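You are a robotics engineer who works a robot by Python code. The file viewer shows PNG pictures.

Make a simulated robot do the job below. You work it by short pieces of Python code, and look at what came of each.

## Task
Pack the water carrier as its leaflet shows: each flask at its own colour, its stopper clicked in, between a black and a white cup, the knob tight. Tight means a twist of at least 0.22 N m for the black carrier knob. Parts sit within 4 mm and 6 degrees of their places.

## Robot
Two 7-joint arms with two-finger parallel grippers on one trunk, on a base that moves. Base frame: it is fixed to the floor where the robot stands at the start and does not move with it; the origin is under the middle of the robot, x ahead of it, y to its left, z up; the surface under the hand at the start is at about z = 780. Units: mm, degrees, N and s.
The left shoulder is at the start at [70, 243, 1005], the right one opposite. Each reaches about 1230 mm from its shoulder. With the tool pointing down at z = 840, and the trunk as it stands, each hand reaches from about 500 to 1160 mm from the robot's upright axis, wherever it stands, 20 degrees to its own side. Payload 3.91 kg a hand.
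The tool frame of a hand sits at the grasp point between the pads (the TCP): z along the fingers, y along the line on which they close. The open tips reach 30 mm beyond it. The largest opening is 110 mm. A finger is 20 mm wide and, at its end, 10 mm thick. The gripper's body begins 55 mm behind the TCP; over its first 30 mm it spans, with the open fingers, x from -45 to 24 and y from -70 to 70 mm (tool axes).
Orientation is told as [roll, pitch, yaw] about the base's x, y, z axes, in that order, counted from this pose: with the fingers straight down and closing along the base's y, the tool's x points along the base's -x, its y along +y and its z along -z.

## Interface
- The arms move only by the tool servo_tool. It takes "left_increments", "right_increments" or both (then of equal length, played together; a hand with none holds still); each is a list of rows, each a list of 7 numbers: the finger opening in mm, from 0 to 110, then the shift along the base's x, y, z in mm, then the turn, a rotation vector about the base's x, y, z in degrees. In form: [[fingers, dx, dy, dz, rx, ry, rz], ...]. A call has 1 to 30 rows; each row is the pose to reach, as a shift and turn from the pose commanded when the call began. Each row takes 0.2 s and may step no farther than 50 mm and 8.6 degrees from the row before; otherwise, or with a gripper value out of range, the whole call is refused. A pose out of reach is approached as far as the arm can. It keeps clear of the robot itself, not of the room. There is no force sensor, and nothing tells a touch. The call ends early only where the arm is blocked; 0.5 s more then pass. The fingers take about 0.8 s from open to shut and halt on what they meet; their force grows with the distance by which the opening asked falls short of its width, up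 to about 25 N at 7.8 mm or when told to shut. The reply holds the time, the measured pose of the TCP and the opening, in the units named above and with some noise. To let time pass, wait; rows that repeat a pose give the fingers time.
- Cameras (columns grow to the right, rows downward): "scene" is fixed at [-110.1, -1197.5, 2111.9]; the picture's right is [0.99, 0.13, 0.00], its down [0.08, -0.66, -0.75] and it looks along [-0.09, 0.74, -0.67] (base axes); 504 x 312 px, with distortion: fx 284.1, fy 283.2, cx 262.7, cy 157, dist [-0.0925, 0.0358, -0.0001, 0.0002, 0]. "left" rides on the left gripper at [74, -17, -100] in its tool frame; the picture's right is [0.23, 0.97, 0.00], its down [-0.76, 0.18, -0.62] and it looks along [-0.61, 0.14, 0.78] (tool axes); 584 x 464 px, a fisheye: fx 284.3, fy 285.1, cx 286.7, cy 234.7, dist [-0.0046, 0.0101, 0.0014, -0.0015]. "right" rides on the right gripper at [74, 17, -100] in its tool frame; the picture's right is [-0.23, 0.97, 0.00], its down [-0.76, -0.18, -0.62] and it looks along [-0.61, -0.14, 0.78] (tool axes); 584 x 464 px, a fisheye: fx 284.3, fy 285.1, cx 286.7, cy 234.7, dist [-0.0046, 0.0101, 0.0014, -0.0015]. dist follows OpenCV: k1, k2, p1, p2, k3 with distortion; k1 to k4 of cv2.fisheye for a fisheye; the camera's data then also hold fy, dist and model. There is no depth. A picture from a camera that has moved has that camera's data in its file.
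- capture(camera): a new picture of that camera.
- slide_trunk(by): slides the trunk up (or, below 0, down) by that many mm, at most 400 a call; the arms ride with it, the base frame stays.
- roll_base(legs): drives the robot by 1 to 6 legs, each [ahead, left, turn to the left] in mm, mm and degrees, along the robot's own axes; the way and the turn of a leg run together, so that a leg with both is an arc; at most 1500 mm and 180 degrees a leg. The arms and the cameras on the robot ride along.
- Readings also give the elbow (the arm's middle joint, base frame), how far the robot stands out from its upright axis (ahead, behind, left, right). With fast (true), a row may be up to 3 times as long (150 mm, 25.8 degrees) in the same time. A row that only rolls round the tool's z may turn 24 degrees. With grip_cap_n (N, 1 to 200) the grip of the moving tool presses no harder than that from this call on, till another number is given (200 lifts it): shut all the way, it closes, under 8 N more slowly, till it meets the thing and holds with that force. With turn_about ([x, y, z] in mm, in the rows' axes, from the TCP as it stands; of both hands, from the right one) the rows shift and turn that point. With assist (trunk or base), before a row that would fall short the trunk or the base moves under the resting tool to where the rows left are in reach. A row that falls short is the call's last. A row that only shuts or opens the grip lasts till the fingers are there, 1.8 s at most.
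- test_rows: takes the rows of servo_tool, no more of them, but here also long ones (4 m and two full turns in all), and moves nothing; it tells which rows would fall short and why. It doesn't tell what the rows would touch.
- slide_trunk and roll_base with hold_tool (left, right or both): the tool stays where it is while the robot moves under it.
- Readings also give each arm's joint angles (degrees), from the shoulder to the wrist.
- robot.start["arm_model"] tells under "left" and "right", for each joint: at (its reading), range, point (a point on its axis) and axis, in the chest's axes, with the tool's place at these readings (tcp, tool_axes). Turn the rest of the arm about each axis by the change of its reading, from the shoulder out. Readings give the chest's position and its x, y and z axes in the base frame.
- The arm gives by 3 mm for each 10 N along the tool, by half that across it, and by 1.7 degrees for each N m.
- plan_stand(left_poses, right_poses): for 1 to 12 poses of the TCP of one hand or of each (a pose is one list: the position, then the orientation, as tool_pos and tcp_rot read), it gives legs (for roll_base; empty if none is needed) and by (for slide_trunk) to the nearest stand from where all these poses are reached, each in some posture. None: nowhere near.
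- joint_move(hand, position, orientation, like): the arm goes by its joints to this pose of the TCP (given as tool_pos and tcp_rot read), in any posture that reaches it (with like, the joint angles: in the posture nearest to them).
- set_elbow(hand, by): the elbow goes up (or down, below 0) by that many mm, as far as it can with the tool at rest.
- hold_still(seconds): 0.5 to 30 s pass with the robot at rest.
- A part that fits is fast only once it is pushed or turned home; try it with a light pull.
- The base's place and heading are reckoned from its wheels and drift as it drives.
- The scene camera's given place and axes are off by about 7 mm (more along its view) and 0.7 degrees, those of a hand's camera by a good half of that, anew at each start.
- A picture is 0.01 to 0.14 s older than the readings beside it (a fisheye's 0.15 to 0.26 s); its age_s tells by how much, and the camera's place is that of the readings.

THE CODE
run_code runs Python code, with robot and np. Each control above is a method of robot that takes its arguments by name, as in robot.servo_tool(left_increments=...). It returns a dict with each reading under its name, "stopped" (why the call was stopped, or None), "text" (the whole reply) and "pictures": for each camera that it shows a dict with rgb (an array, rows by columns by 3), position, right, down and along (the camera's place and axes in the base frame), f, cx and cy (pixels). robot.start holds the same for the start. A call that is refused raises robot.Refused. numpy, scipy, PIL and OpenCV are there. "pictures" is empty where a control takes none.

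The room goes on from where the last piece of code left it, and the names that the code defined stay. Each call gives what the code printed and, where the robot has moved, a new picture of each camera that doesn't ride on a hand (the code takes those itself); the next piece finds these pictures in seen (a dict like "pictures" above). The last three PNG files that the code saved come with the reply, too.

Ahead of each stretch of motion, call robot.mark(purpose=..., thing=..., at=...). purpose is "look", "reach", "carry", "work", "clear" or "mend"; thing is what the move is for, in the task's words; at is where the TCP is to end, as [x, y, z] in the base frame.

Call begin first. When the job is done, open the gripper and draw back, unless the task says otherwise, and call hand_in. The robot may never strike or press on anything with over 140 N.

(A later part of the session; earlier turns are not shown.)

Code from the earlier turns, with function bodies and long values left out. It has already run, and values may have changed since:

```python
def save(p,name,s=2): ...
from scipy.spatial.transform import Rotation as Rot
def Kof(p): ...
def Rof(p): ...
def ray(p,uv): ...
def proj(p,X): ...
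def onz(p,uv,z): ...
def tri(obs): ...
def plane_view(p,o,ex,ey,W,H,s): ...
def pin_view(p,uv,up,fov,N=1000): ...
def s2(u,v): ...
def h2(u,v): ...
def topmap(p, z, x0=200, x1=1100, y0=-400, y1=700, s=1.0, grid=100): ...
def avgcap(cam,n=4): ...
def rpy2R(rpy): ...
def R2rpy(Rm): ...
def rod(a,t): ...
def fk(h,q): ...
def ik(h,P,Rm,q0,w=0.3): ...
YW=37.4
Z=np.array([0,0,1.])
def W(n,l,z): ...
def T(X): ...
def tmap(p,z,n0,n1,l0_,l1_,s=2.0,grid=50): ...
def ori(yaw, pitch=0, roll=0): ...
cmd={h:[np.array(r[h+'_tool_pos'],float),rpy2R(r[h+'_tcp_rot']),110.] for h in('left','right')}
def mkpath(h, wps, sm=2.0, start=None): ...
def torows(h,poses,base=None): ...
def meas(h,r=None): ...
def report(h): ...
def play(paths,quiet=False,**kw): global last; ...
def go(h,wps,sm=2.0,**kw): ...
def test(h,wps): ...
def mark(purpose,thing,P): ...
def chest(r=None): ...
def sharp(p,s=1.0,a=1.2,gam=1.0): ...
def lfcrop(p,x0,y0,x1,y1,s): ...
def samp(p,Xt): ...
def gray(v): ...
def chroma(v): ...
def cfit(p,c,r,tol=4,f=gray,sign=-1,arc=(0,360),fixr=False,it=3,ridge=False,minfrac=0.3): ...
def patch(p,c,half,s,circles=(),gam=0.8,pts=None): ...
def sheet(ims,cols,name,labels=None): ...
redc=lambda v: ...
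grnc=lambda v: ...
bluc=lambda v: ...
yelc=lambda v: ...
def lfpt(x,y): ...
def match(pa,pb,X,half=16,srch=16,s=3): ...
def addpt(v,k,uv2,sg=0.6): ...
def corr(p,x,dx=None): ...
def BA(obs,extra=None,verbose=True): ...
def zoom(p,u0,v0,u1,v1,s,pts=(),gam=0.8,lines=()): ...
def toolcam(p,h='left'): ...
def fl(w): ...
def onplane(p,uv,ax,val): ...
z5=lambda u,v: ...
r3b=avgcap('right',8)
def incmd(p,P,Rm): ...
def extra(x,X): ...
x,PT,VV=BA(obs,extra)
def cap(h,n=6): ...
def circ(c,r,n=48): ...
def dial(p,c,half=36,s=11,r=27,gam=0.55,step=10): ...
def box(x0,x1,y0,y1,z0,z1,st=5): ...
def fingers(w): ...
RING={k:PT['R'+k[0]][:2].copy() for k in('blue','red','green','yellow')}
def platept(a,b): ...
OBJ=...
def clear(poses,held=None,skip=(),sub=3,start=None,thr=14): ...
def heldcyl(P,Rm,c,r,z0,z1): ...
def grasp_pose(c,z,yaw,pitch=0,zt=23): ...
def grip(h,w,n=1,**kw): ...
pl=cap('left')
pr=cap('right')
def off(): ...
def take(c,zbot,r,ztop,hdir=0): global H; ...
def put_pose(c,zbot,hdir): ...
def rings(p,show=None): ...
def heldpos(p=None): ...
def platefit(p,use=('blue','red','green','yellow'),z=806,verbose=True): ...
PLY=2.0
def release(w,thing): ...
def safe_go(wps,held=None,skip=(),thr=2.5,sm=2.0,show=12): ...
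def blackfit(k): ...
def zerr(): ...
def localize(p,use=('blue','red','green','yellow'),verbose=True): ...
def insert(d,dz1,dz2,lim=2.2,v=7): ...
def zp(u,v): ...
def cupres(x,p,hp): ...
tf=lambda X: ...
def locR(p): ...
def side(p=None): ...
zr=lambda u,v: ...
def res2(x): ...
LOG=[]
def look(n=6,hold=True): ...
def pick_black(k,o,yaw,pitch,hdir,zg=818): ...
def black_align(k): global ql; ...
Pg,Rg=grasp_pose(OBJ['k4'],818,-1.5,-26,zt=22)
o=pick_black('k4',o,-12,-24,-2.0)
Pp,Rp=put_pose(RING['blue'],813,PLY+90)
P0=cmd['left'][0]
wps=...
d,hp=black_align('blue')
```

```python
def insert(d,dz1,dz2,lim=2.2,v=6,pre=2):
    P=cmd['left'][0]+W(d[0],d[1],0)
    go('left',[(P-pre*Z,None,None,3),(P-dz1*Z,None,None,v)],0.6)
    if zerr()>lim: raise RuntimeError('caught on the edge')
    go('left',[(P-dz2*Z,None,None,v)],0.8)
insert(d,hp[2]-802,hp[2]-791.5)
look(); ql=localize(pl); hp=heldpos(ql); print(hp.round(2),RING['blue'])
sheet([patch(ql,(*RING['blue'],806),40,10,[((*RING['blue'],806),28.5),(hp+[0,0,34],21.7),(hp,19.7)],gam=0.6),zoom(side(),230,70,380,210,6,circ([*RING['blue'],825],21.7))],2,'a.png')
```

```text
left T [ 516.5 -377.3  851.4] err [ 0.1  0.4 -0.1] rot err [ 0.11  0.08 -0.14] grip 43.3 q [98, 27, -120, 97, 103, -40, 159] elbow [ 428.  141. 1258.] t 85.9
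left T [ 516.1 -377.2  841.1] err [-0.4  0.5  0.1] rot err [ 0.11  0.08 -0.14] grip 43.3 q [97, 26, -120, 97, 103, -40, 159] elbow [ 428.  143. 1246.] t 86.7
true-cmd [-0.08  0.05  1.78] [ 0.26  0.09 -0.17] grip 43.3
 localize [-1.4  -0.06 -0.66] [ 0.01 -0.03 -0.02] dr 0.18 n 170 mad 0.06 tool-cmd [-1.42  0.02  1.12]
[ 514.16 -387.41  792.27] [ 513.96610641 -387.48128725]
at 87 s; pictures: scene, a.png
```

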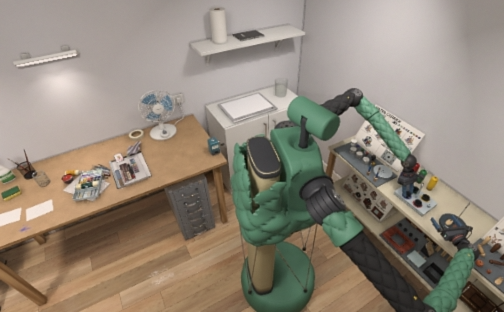

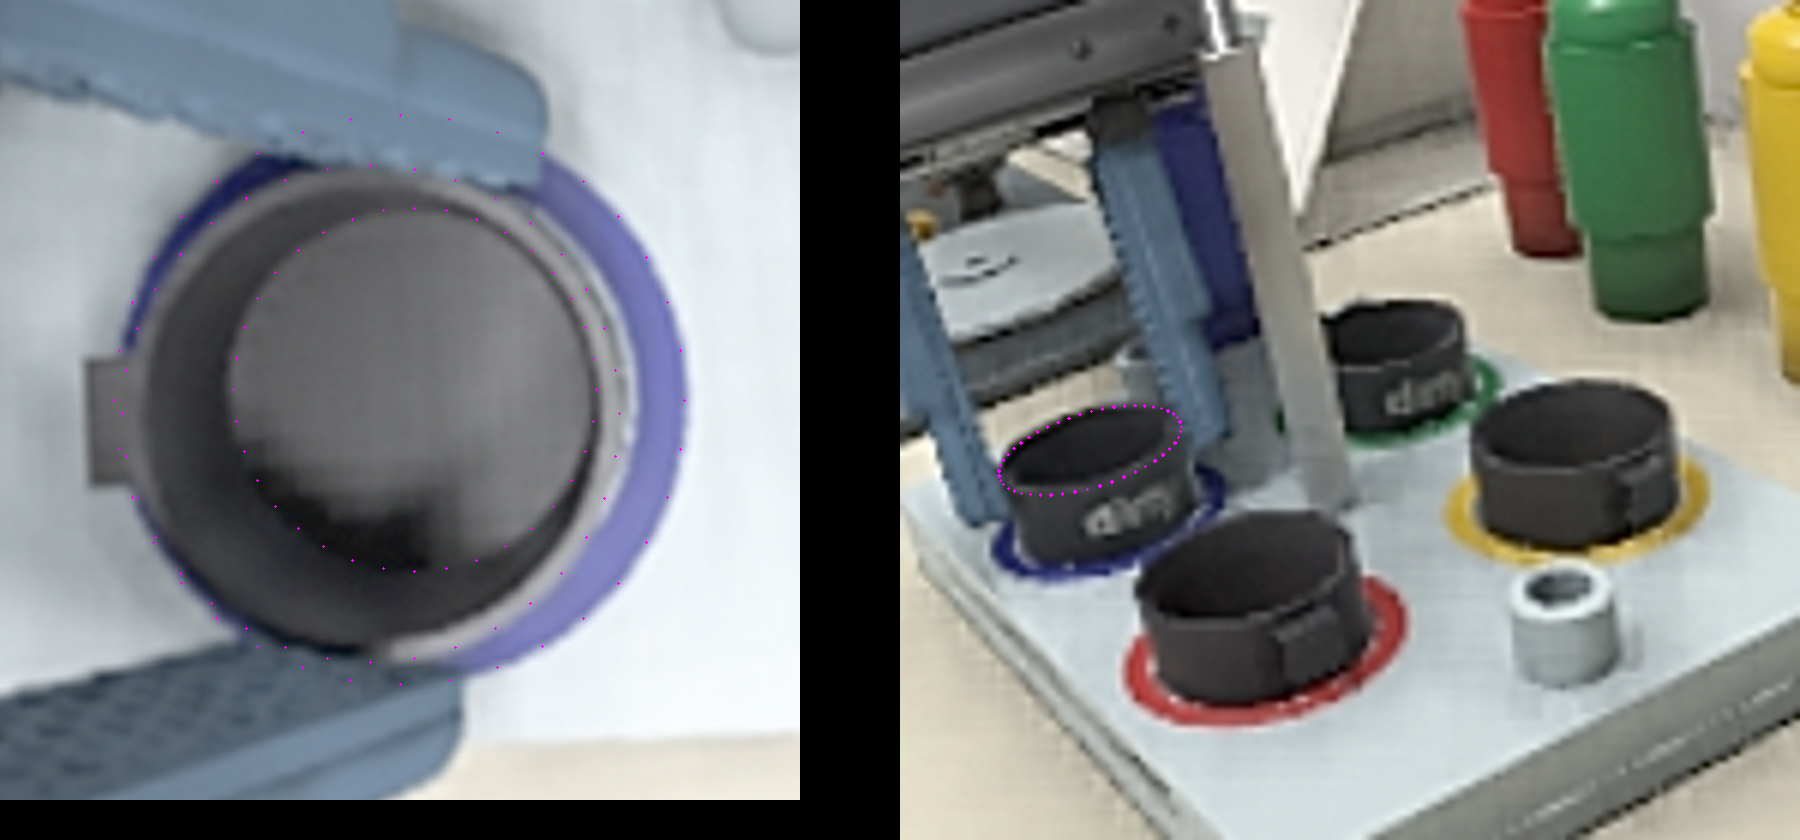

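```python
print(len(LOG),[round(e['t']) for e in LOG])
pg=localize(LOG[0]['l']); qs=side(r3b)
for nm,a,b in[('yellow',None,(765,141)),('green',(44,563),(697,131)),('red',None,(666,122))]:
    ob=[(qs,h2(*b)),(VV['r0'],h2(*{'yellow':(754,321),'green':(836,231),'red':(922,179)}[nm]))]+([(pg,h2(*a))] if a else [])
    X,e=tri(ob); print(nm,T(X).round(1),e); OBJ['f'+nm[0]][:2]=T(X)[:2]
def sil(p,c,prof):
    # silhouette points of a turned part
    o=T(p['position']); v=np.array(c[:2])-o[:2]; D=np.linalg.norm(v); v/=D; u=np.array([-v[1],v[0]]); out=[]
    for (z0,r0_),(z1,r1_) in zip(prof[:-1],prof[1:]):
        for t in np.linspace(0,1,max(2,int(abs(z1-z0)/3))):
            z=z0+(z1-z0)*t; r=r0_+(r1_-r0_)*t
            for s in(-1,1): q=np.array(c[:2])+s*u*r*np.sqrt(1-(r/D)**2)-v*r*r/D; out.append(W(q[0],q[1],z))
    return out
def flaskpts(p,c,z0=780):
    prof=[(0,19.3),(30,19.3),(30,21.7),(88,21.7),(88,19.3),(98,19.3)]
    return sil(p,c,[(z0+z,r) for z,r in prof])+circ([*c[:2],z0],19.3)+circ([*c[:2],z0+30],21.7)+circ([*c[:2],z0+88],21.7)+circ([*c[:2],z0+107],6,24)
a=zoom(qs,315,50,410,145,9,flaskpts(qs,OBJ['fy'])+flaskpts(qs,OBJ['fg']))
b=zoom(pg,0,50,150,320,5,flaskpts(pg,OBJ['fy'])+flaskpts(pg,OBJ['fg']))
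sheet([a,b],2,'a.png')
```

```text
11 [53, 58, 59, 61, 67, 70, 76, 77, 79, 85, 87]
 localize [-0.56 -1.97 -0.49] [ 0.15  0.25 -0.01] dr 0.2 n 212 mad 0.06 tool-cmd [74.54 -7.93  7.08]
yellow [ 716.3 -414.6  885.3] [array([ 0.5, -0.3]), array([-0.1, -0.7])]
green [ 711.2 -340.9  884.8] [array([2.2, 0.3]), array([-0.7,  2.2]), array([7.5, 9.5])]
red [ 722.3 -272.3  885.7] [array([ 0.1, -0.1]), array([-0.1, -0.2])]
at 87 s; pictures: a.png
```

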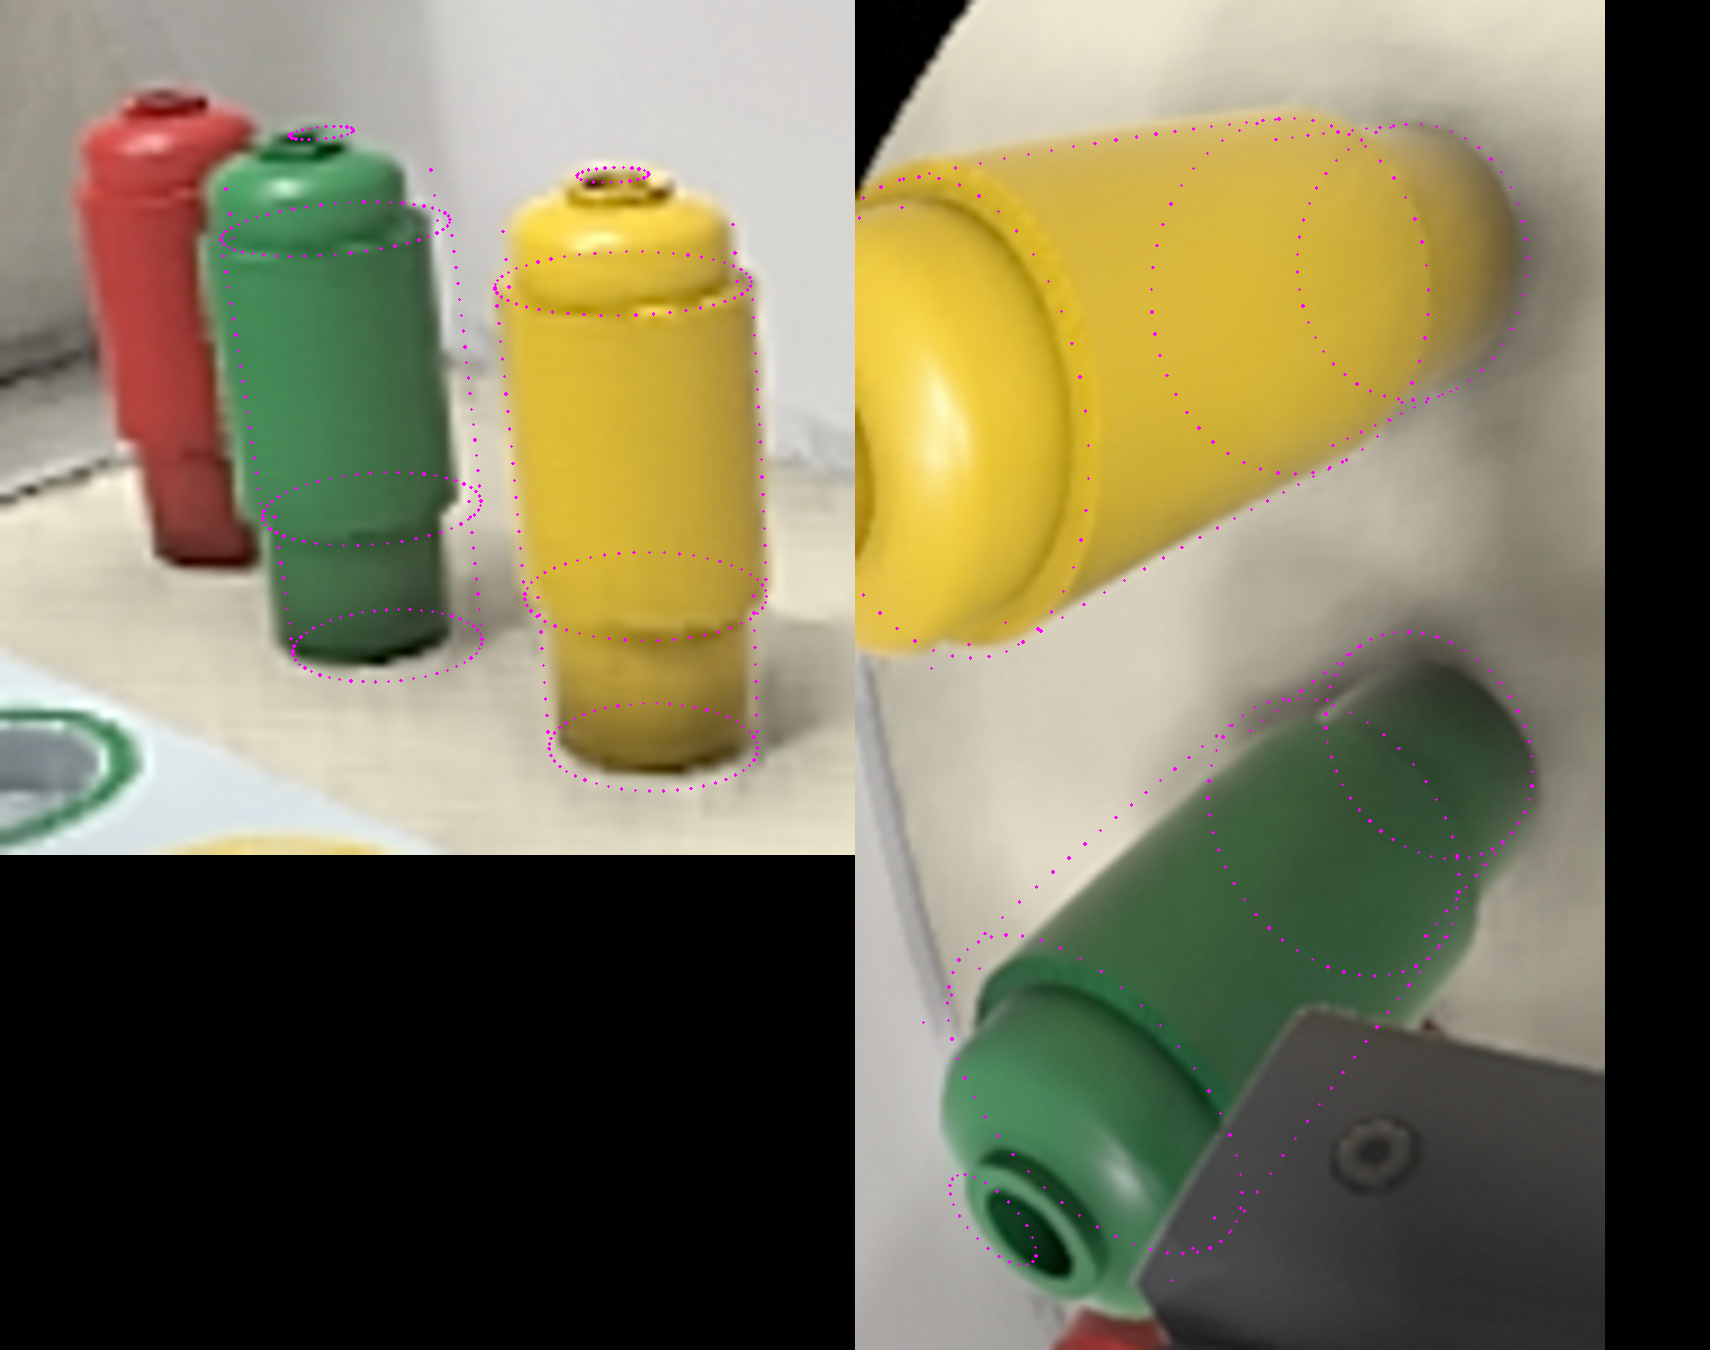

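```python
X,e=tri([(qs,h2(697,131)),(VV['r0'],h2(836,231)),(pg,(34.5,296.1))]); print(T(X),e); OBJ['fg'][:2]=T(X)[:2]
for k in('fg','fy','fr','fb'): OBJ[k][3]=886
release(54,'black cup'); OBJ['kb']=[*RING['blue'],21.7,825]
P0=cmd['left'][0]; Rg=ori(2); Pg=W(*OBJ['fg'][:2],873)
mark('reach','green flask',Pg)
safe_go([(P0+W(0,0,30),None,None,25),(P0+W(0,12,135),None,None),(W(640,-345,985),ori(20,-5),None),(Pg+90*Z,Rg,None),(Pg+50*Z,Rg,None,25)])
look(); save(pl,'l.png')
def flaskpts(p,c,z0=783):
    prof=[(0,18.7),(27.5,18.7),(27.5,21.7),(85,21.7),(85,18.7),(94,18.7)]
    return sil(p,c,[(z0+z,r) for z,r in prof])+circ([*c[:2],z0],18.7)+circ([*c[:2],z0+85],21.7)+circ([*c[:2],z0+102.5],6,24)
o=cfit(pl,(*OBJ['fg'][:2],885.5),6,tol=3,sign=1); print(o['c'],o['r'],o['mad'])
sheet([zoom(pl,210,100,350,270,6,flaskpts(pl,o['c'])),zoom(side(),230,70,380,210,6,sum([circ([*RING[k],825],21.7) for k in RING],[]))],2,'a.png')
```

```text
[ 708.83653121 -338.36304953  885.24984704] [array([0.1, 0.1]), array([-0.2, -0.5]), array([-1.1,  0.2])]
grip 54.2
17 rows {('fing', 'kg'): (11.6, 0), ('fing', 'kb'): (4.2, 0), ('fing', 'plate'): (5.8, 0), ('fing', 'fr'): (10.0, 16), ('fing', 'fg'): (8.6, 16)}
left T [ 709.6 -339.2  923.6] err [ 0.7 -0.8  0.6] rot err [0.09 0.2  0.1 ] grip 54.2 q [97, 19, -113, 68, 104, -73, 63] elbow [ 432.   70. 1253.] t 91.8
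true-cmd [-0.07 -0.37  1.22] [ 0.05 -0.01  0.15] grip 54.2
[ 708.75333204 -339.47558874  885.5       ] 5.986364582461164 0.09567010229040829
at 92 s; pictures: scene, l.png, a.png
```

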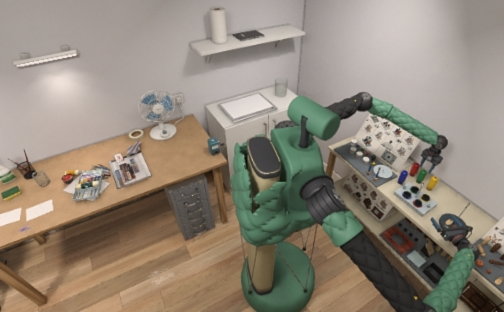

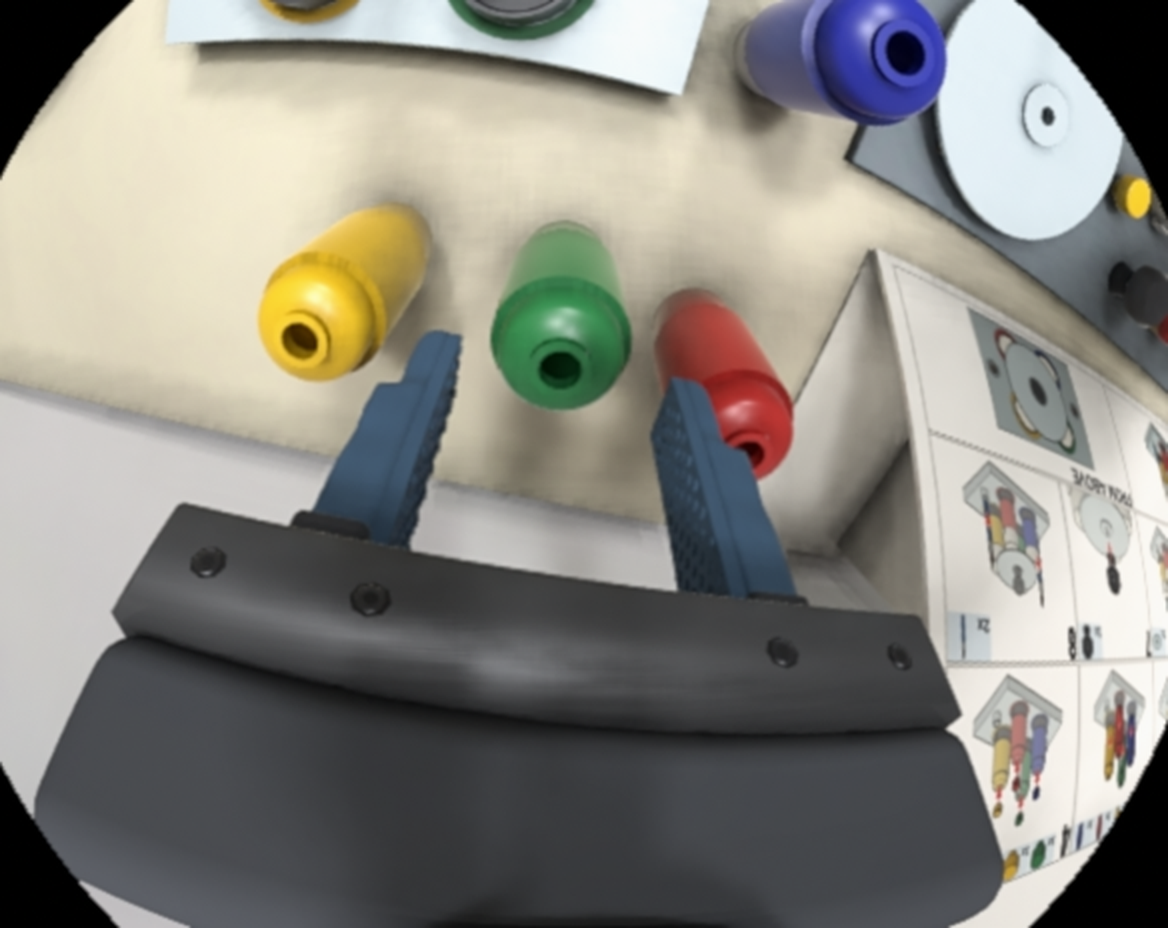

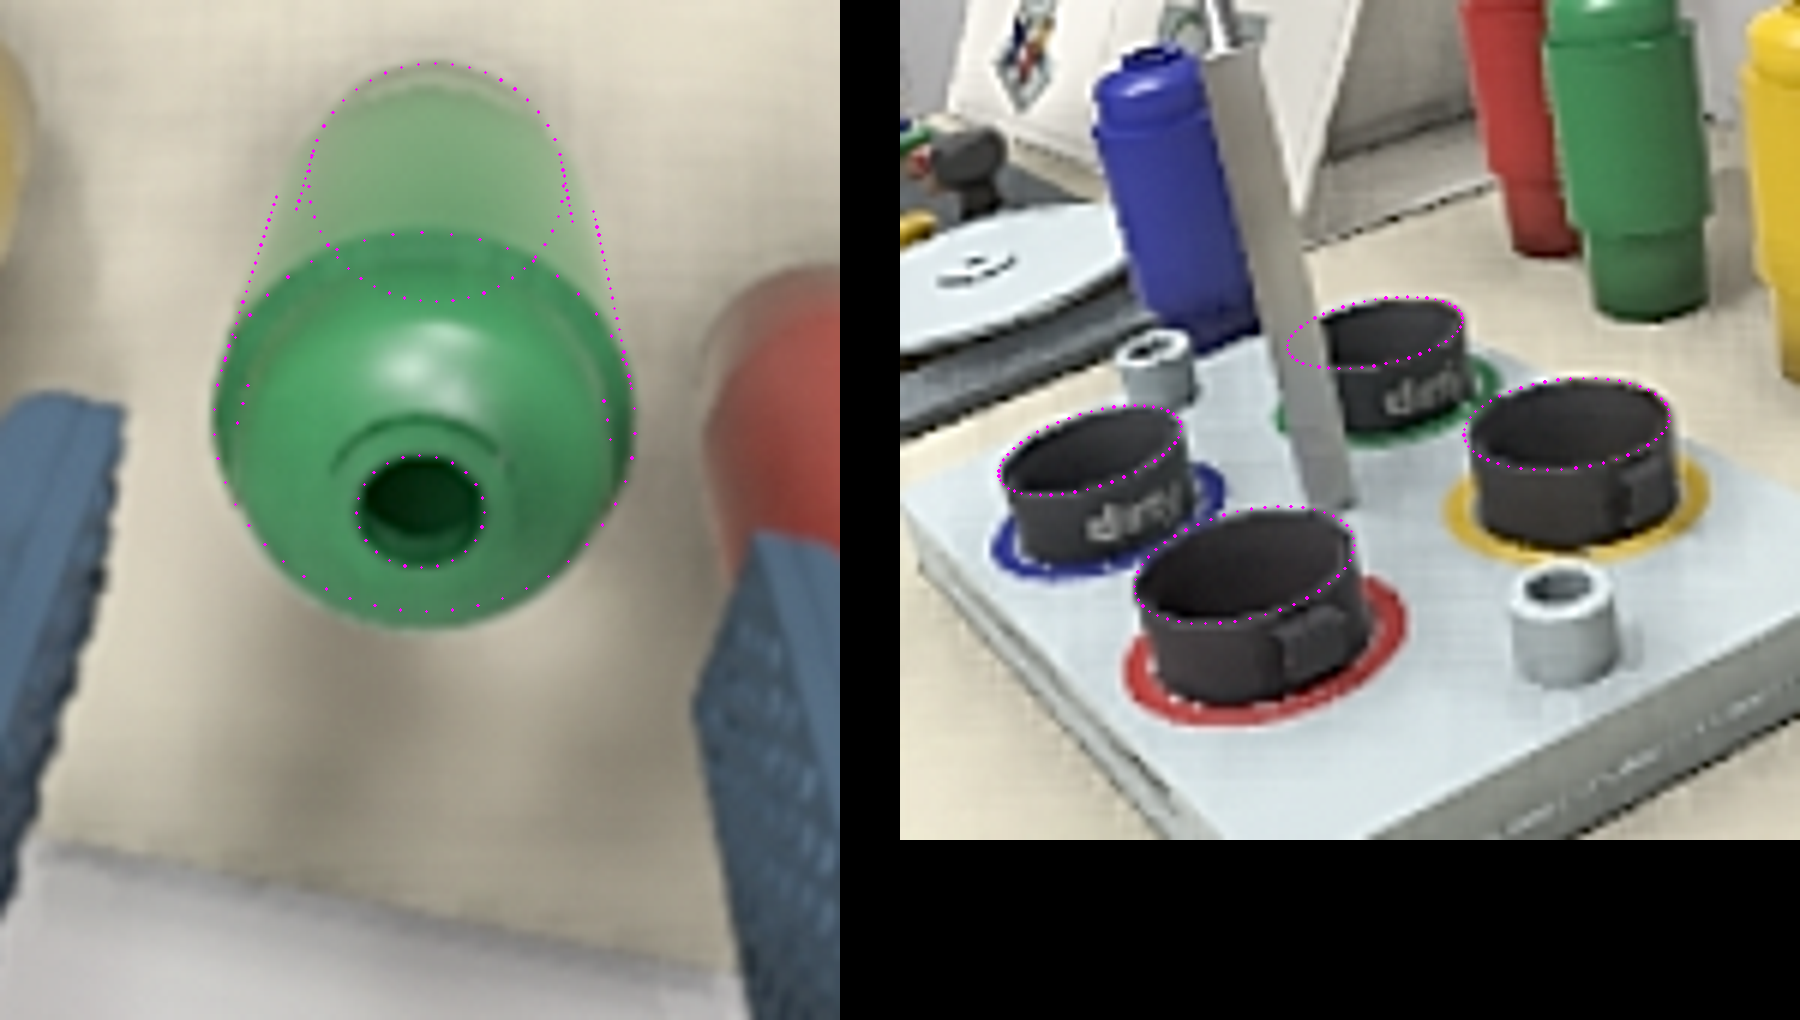

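```python
CF={'g':grnc,'y':yelc,'r':redc,'b':bluc}
def camdir(p): return np.degrees(np.arctan2(*(T(p['tR'][:,0])[[1,0]])))
def flaskfit(p,c,k,z0=783):
    a=camdir(p)
    o=cfit(p,(*c[:2],z0+102.5),6,tol=2.5,sign=1)
    s=cfit(p,(*o['c'][:2],z0+85),21.7,tol=2,f=CF[k],sign=-1,arc=(a-60,a+70),fixr=True)
    print('hole',o['c'][:2].round(2),round(o['r'],2),round(o['mad'],2),'shoulder',s['c'][:2].round(2),round(s['mad'],2))
    return o,s
def pick_flask(k,c,Rg,zt=873):
    key='f'+k; OBJ[key][:2]=c[:2]; d=off(); d[2]=0
    go('left',[(W(*c[:2],zt)-d+0.5*Rg[:,1],Rg,None,16)],1.0)
    if zerr()>2.5: raise RuntimeError('blocked')
    look(2,False); o,s=flaskfit(pl,c,k)
    if o['mad']>0.4 or np.linalg.norm(o['c'][:2]-c[:2])>4: save(pl,'l.png'); raise RuntimeError('moved')
    grip('left',0); look(); o,s=flaskfit(pl,c,k)
    cc=(o['c'][:2]+s['c'][:2])/2
    take(cc,783,21.7,885.5,0); H['R']=cmd['left'][1].T@Rot.from_euler('z',YW,degrees=True).as_matrix(); del OBJ[key]
    return cc
cc=pick_flask('g',o['c'],Rg)
sheet([zoom(pl,200,110,360,290,5,flaskpts(pl,cc),gam=1),zoom(side(),315,50,410,145,9,flaskpts(side(),cc))],2,'a.png')
```

```text
left T [ 708.4 -337.9  873.7] err [-0.4  0.7  0.7] rot err [0.09 0.2  0.1 ] grip 54.2 q [94, 19, -114, 67, 103, -71, 63] elbow [ 434.   63. 1228.] t 93.4
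true-cmd [-0.1   1.14  1.2 ] [0.08 0.02 0.2 ] grip 54.2
hole [ 707.43 -339.63] 7.4 0.3 shoulder [ 705.25 -339.88] 0.23
grip 42.4
true-cmd [ 0.89 -0.58  1.38] [ 0.08 -0.04  0.16] grip 42.4
hole [ 709.72 -339.21] 6.02 0.02 shoulder [ 709.24 -339.56] 0.1
in hand [ 0.29 -0.31 91.38]
at 95 s; pictures: scene, a.png
```

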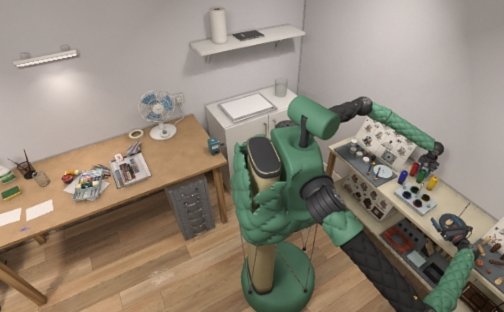

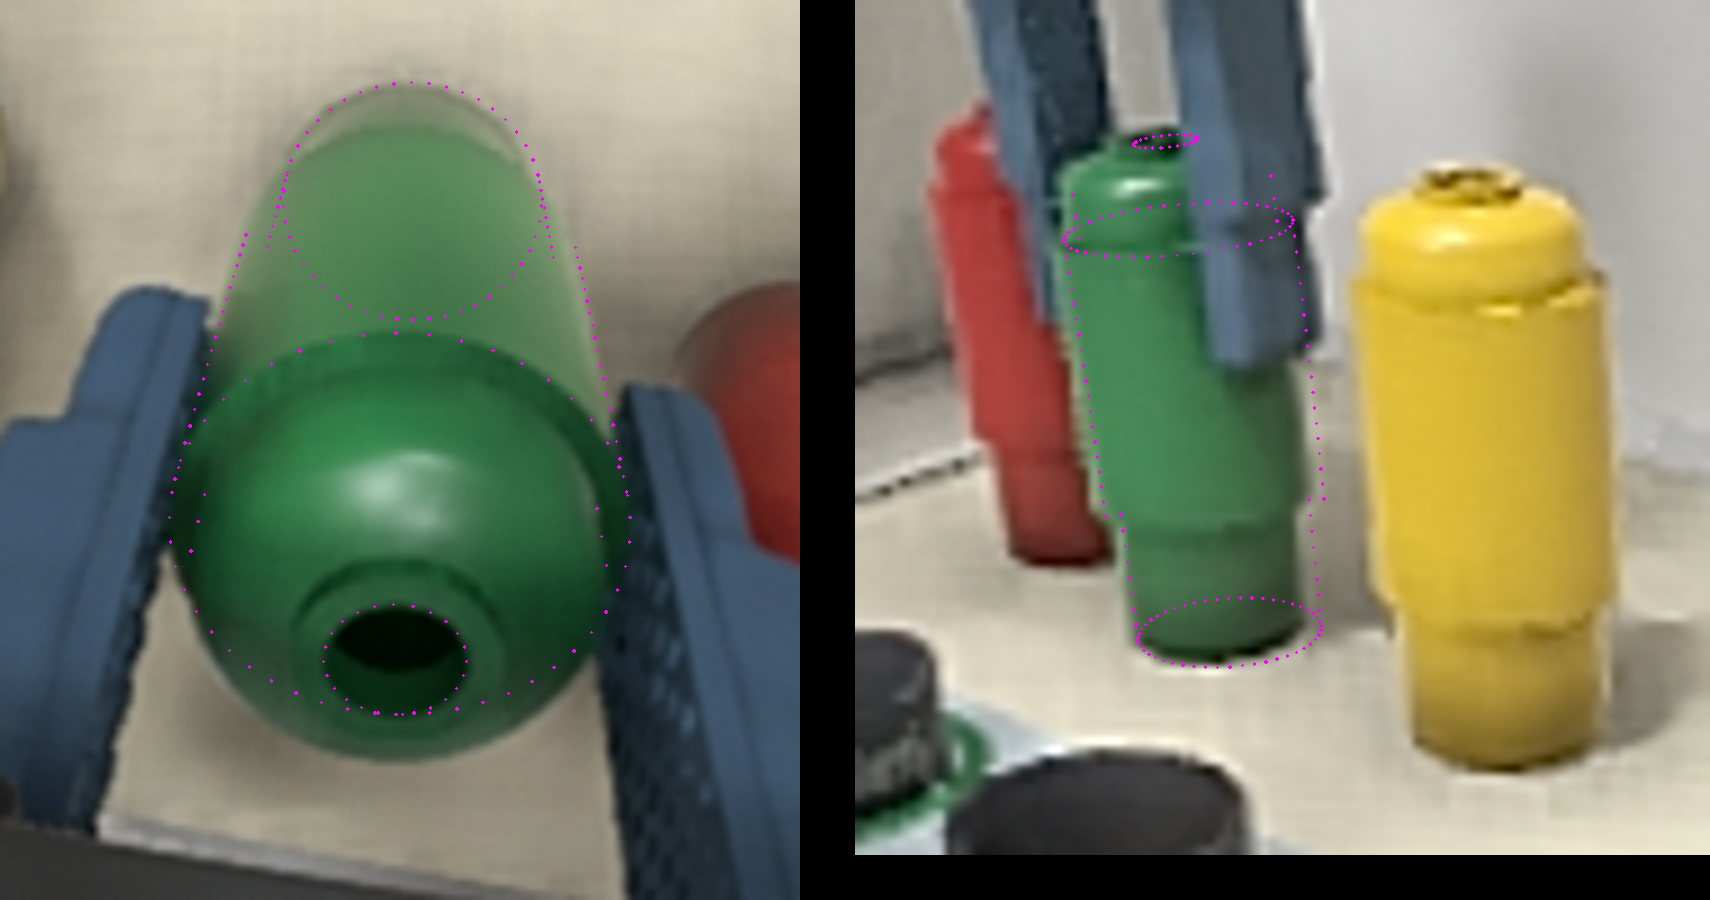

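```python
Pp,Rp=put_pose(RING['green'],831,0); P0=cmd['left'][0]; Pp=Pp+W(0.8,0,0)
wps=[(P0+W(0,0,30),None,None,20),(P0+W(-25,-8,66),None,None,35),(Pp+W(10,4,22),Rp,None,35),(Pp+W(0,0,12),Rp,None,20),(Pp,Rp,None,12)]
mark('carry','green flask',Pp-34*Z)
safe_go(wps,H['cyl'],sm=1.5); look()
def rimfit(p,k,arc=None):
    o=cfit(p,(*RING[k],824),20.8,tol=2,sign=1,ridge=True,arc=arc or (0,360),fixr=True); return o
def flask_align(k):
    global ql
    ql=localize(pl); hp=heldpos(ql); d=RING[k]-hp[:2]; print('d',d.round(2),'z',hp[2].round(1))
    a=camdir(ql)
    b=cfit(ql,hp,18.5,tol=2,f=CF[k[0]],sign=-1,arc=(a-50,a+70),fixr=True); print('foot edge',(b['c']-hp).round(2),round(b['mad'],2))
    o,s=flaskfit(ql,hp,k[0],hp[2]); print('top',(o['c'][:2]-hp[:2]).round(2),(s['c'][:2]-hp[:2]).round(2))
    q=side(); u,v=proj(q,W(*RING[k],835)).astype(int)
    sheet([zoom(ql,225,95,335,205,8,circ(hp,18.5)+circ([*RING[k],824],20)+circ([*RING[k],824],21.7),gam=0.7),zoom(q,u-35,v-40,u+35,v+30,12,flaskpts(q,hp,hp[2])+circ([*RING[k],825],21.7))],2,'a.png')
    return d,hp
d,hp=flask_align('green'); save(pl,'l.png')
```

```text
9 rows {('fing', 'fr'): (3.6, 0), ('held', 'kg'): (6.0, 8)}
left T [ 592.5 -383.6  922. ] err [-0.3  0.8 -0.4] rot err [-0.1 -0.1 -0. ] grip 42.4 q [100, 19, -114, 84, 101, -71, 78] elbow [ 429.   75. 1275.] t 97.4
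true-cmd [ 0.31 -0.03 -0.19] [ 0.06 -0.29  0.13] grip 42.4
 localize [-1.67 -0.72  0.83] [ 0.34 -0.12  0.07] dr 0.13 n 180 mad 0.08 tool-cmd [-1.17 -0.06  0.89]
d [-0.28 -0.57] z 831.9
foot edge [-0.03 -1.03  0.  ] 0.1
hole [ 591.6  -384.61] 6.04 0.01 shoulder [ 591.19 -384.89] 0.1
top [-0.4  -0.41] [-0.81 -0.69]
at 98 s; pictures: scene, a.png, l.png
```

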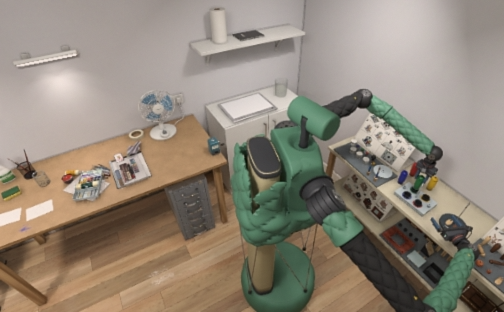

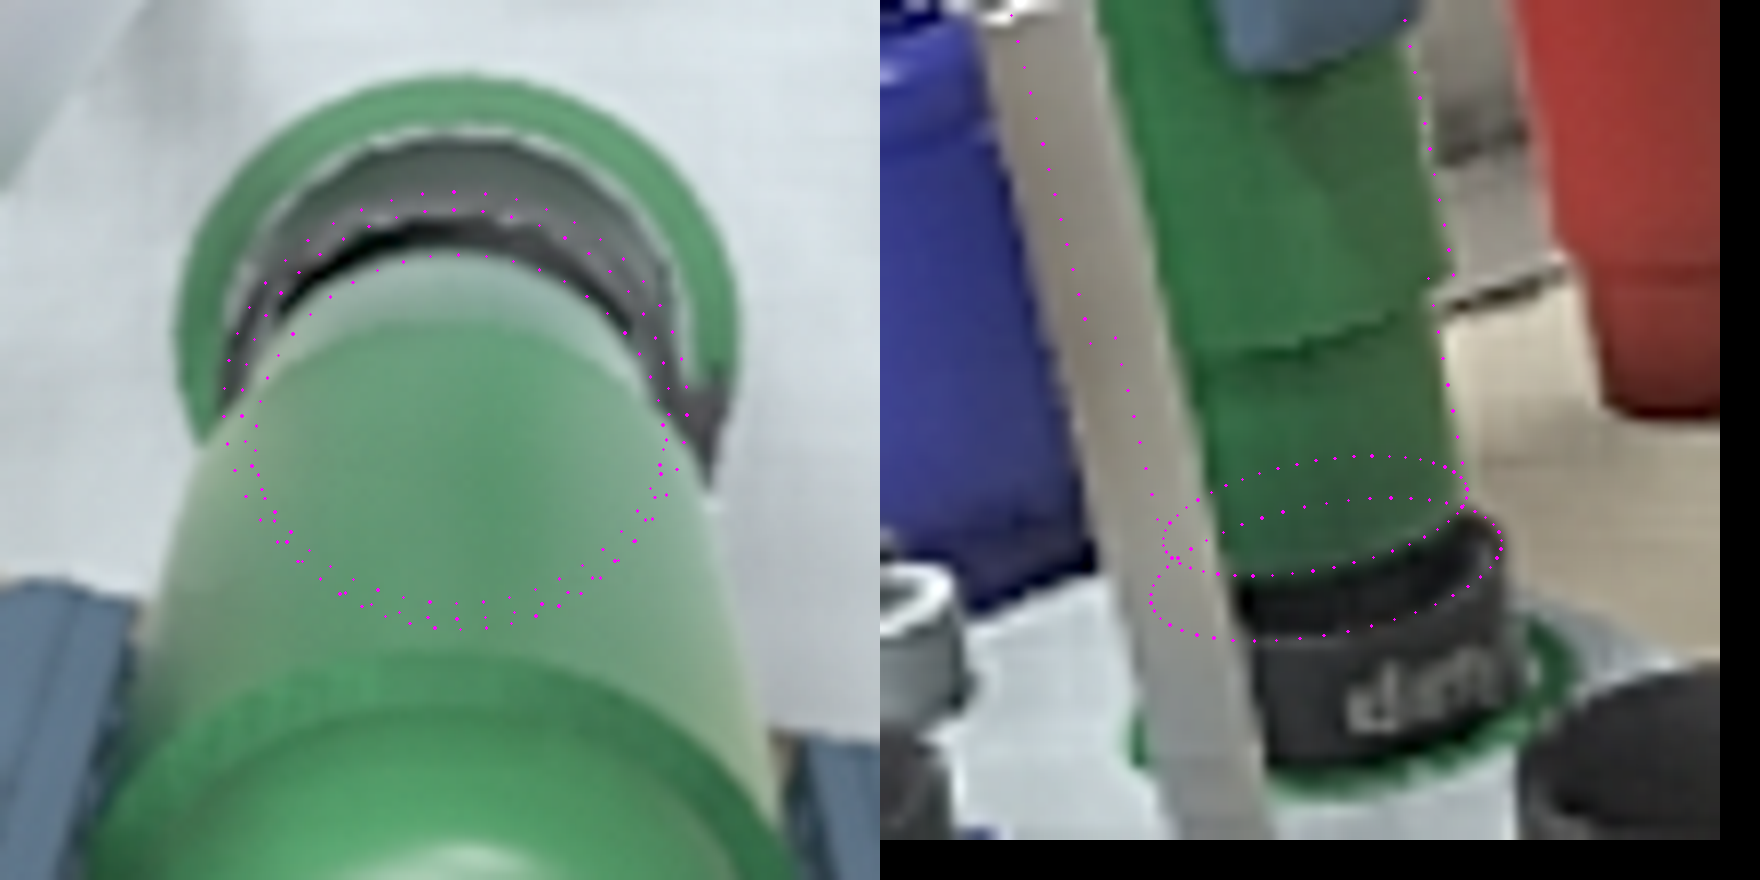

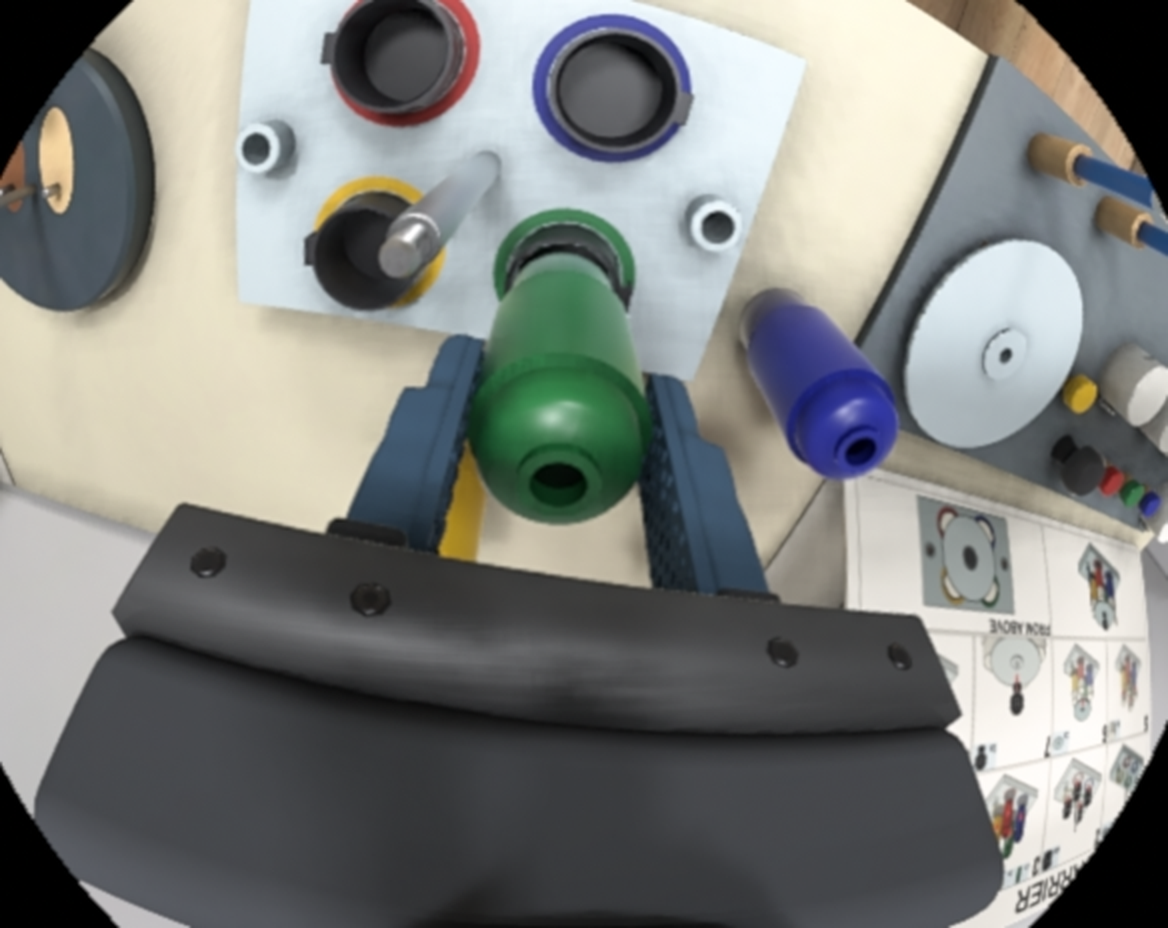

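```python
insert(np.array([0.1,-0.1]),hp[2]-819,hp[2]-796.5,v=7)
look(); ql=localize(pl); hp=heldpos(ql); print(hp.round(2),RING['green'])
def sideview(k,z=850,pts=(),w=45,h=65,s=7,gam=0.8):
    q=side(); u,v=proj(q,W(*(RING[k] if isinstance(k,str) else k),z)).astype(int); return zoom(q,u-w,max(0,v-h),u+w,v+h,s,pts,gam)
sheet([zoom(ql,210,110,350,280,5,flaskpts(ql,hp,hp[2]),gam=0.8),sideview('green',850,flaskpts(side(),RING['green'],797.5))],2,'a.png')
```

```text
left T [ 591.8 -383.9  909.2] err [-1.1  0.7 -0.3] rot err [-0.1 -0.1 -0. ] grip 42.4 q [99, 19, -114, 83, 101, -70, 78] elbow [ 429.   72. 1271.] t 98.9
left T [ 592.7 -385.2  887.3] err [-0.2 -0.6  0.3] rot err [ 0.  -0.1  0. ] grip 42.4 q [97, 19, -114, 82, 100, -69, 78] elbow [ 436.   66. 1255.] t 100.1
true-cmd [-0.29 -1.03  0.02] [ 0.17 -0.12  0.2 ] grip 42.4
 localize [-0.15  0.47  0.58] [ 0.13  0.02 -0.04] dr 0.17 n 170 mad 0.08 tool-cmd [-0.45 -0.38  0.62]
[ 592.34 -384.77  796.23] [ 591.71871275 -384.76610641]
at 101 s; pictures: scene, a.png
```

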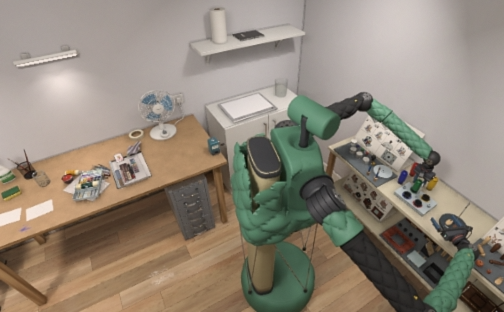

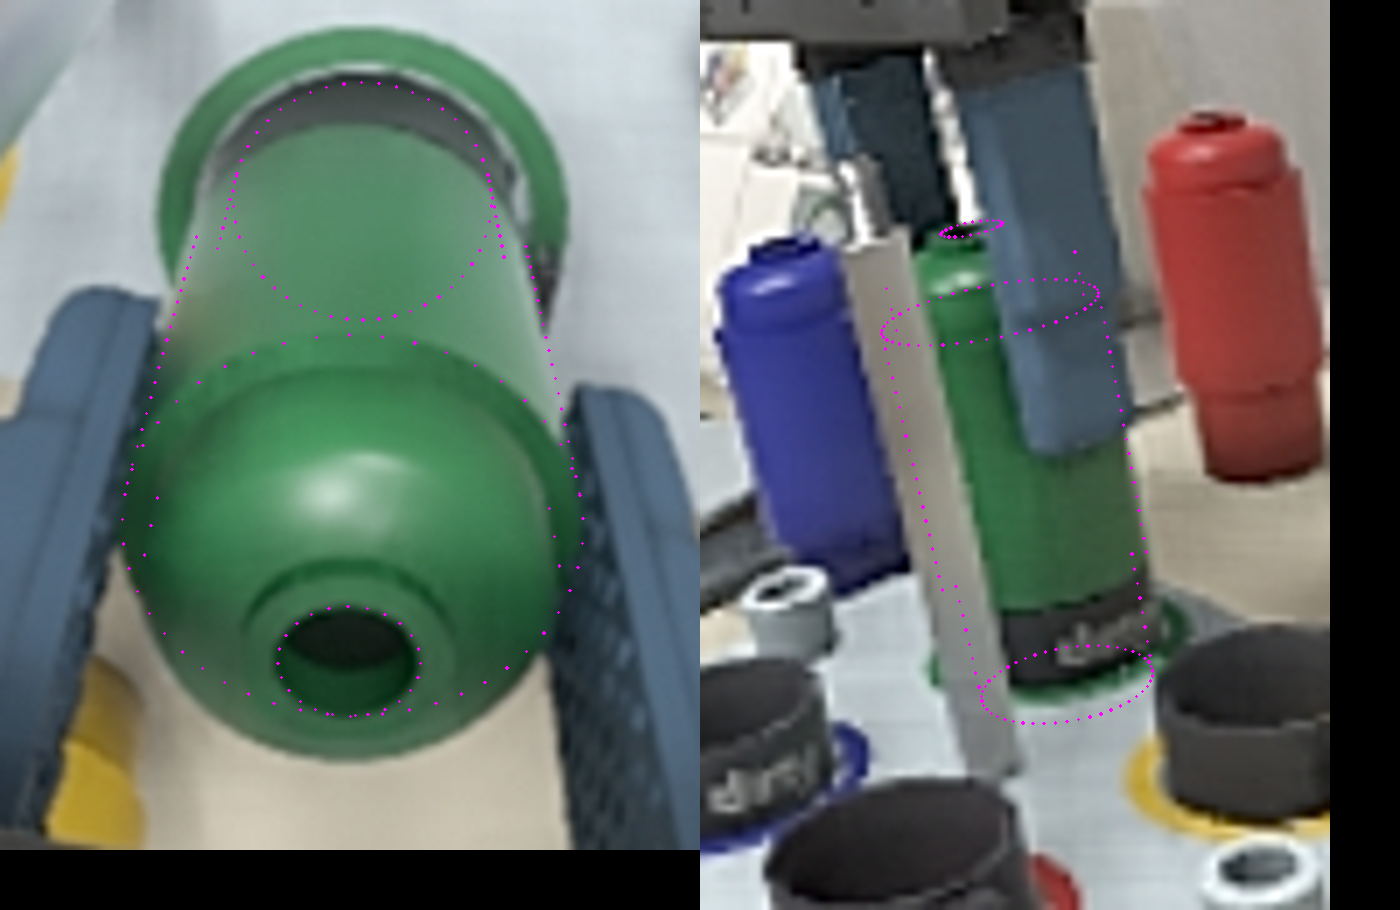

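```python
pr_before=pr
release(55,'green flask'); OBJ['Fg']=[*RING['green'],21.7,899]
P0=cmd['left'][0]; Rg=ori(2); Pg=W(*OBJ['fy'][:2],873)
mark('reach','yellow flask',Pg)
safe_go([(P0+W(0,0,25),None,None,25),(P0+W(25,-3,58),None,None,35),(Pg+W(-25,6,68),Rg,None),(Pg+50*Z,Rg,None,25)],sm=1.5)
look(); save(pl,'l.png')
o,s=flaskfit(pl,OBJ['fy'],'y')
sheet([zoom(pl,210,100,350,270,5,flaskpts(pl,o['c'])),sideview('green',850,flaskpts(side(),RING['green'],796))],2,'a.png')
```

```text
grip 54.6
7 rows {('fing', 'Fg'): (3.9, 2), ('fing', 'fy'): (8.9, 6)}
left T [ 717.5 -413.8  924.7] err [1.2 0.8 1.7] rot err [0.2  0.01 0.1 ] grip 54.6 q [95, 11, -111, 58, 105, -76, 62] elbow [ 427.   -8. 1238.] t 103.5
true-cmd [ 0.78 -0.78  1.75] [ 0.31 -0.12  0.12] grip 54.6
hole [ 716.03 -417.16] 6.03 0.0 shoulder [ 715.51 -417.35] 0.11
at 104 s; pictures: scene, l.png, a.png
```

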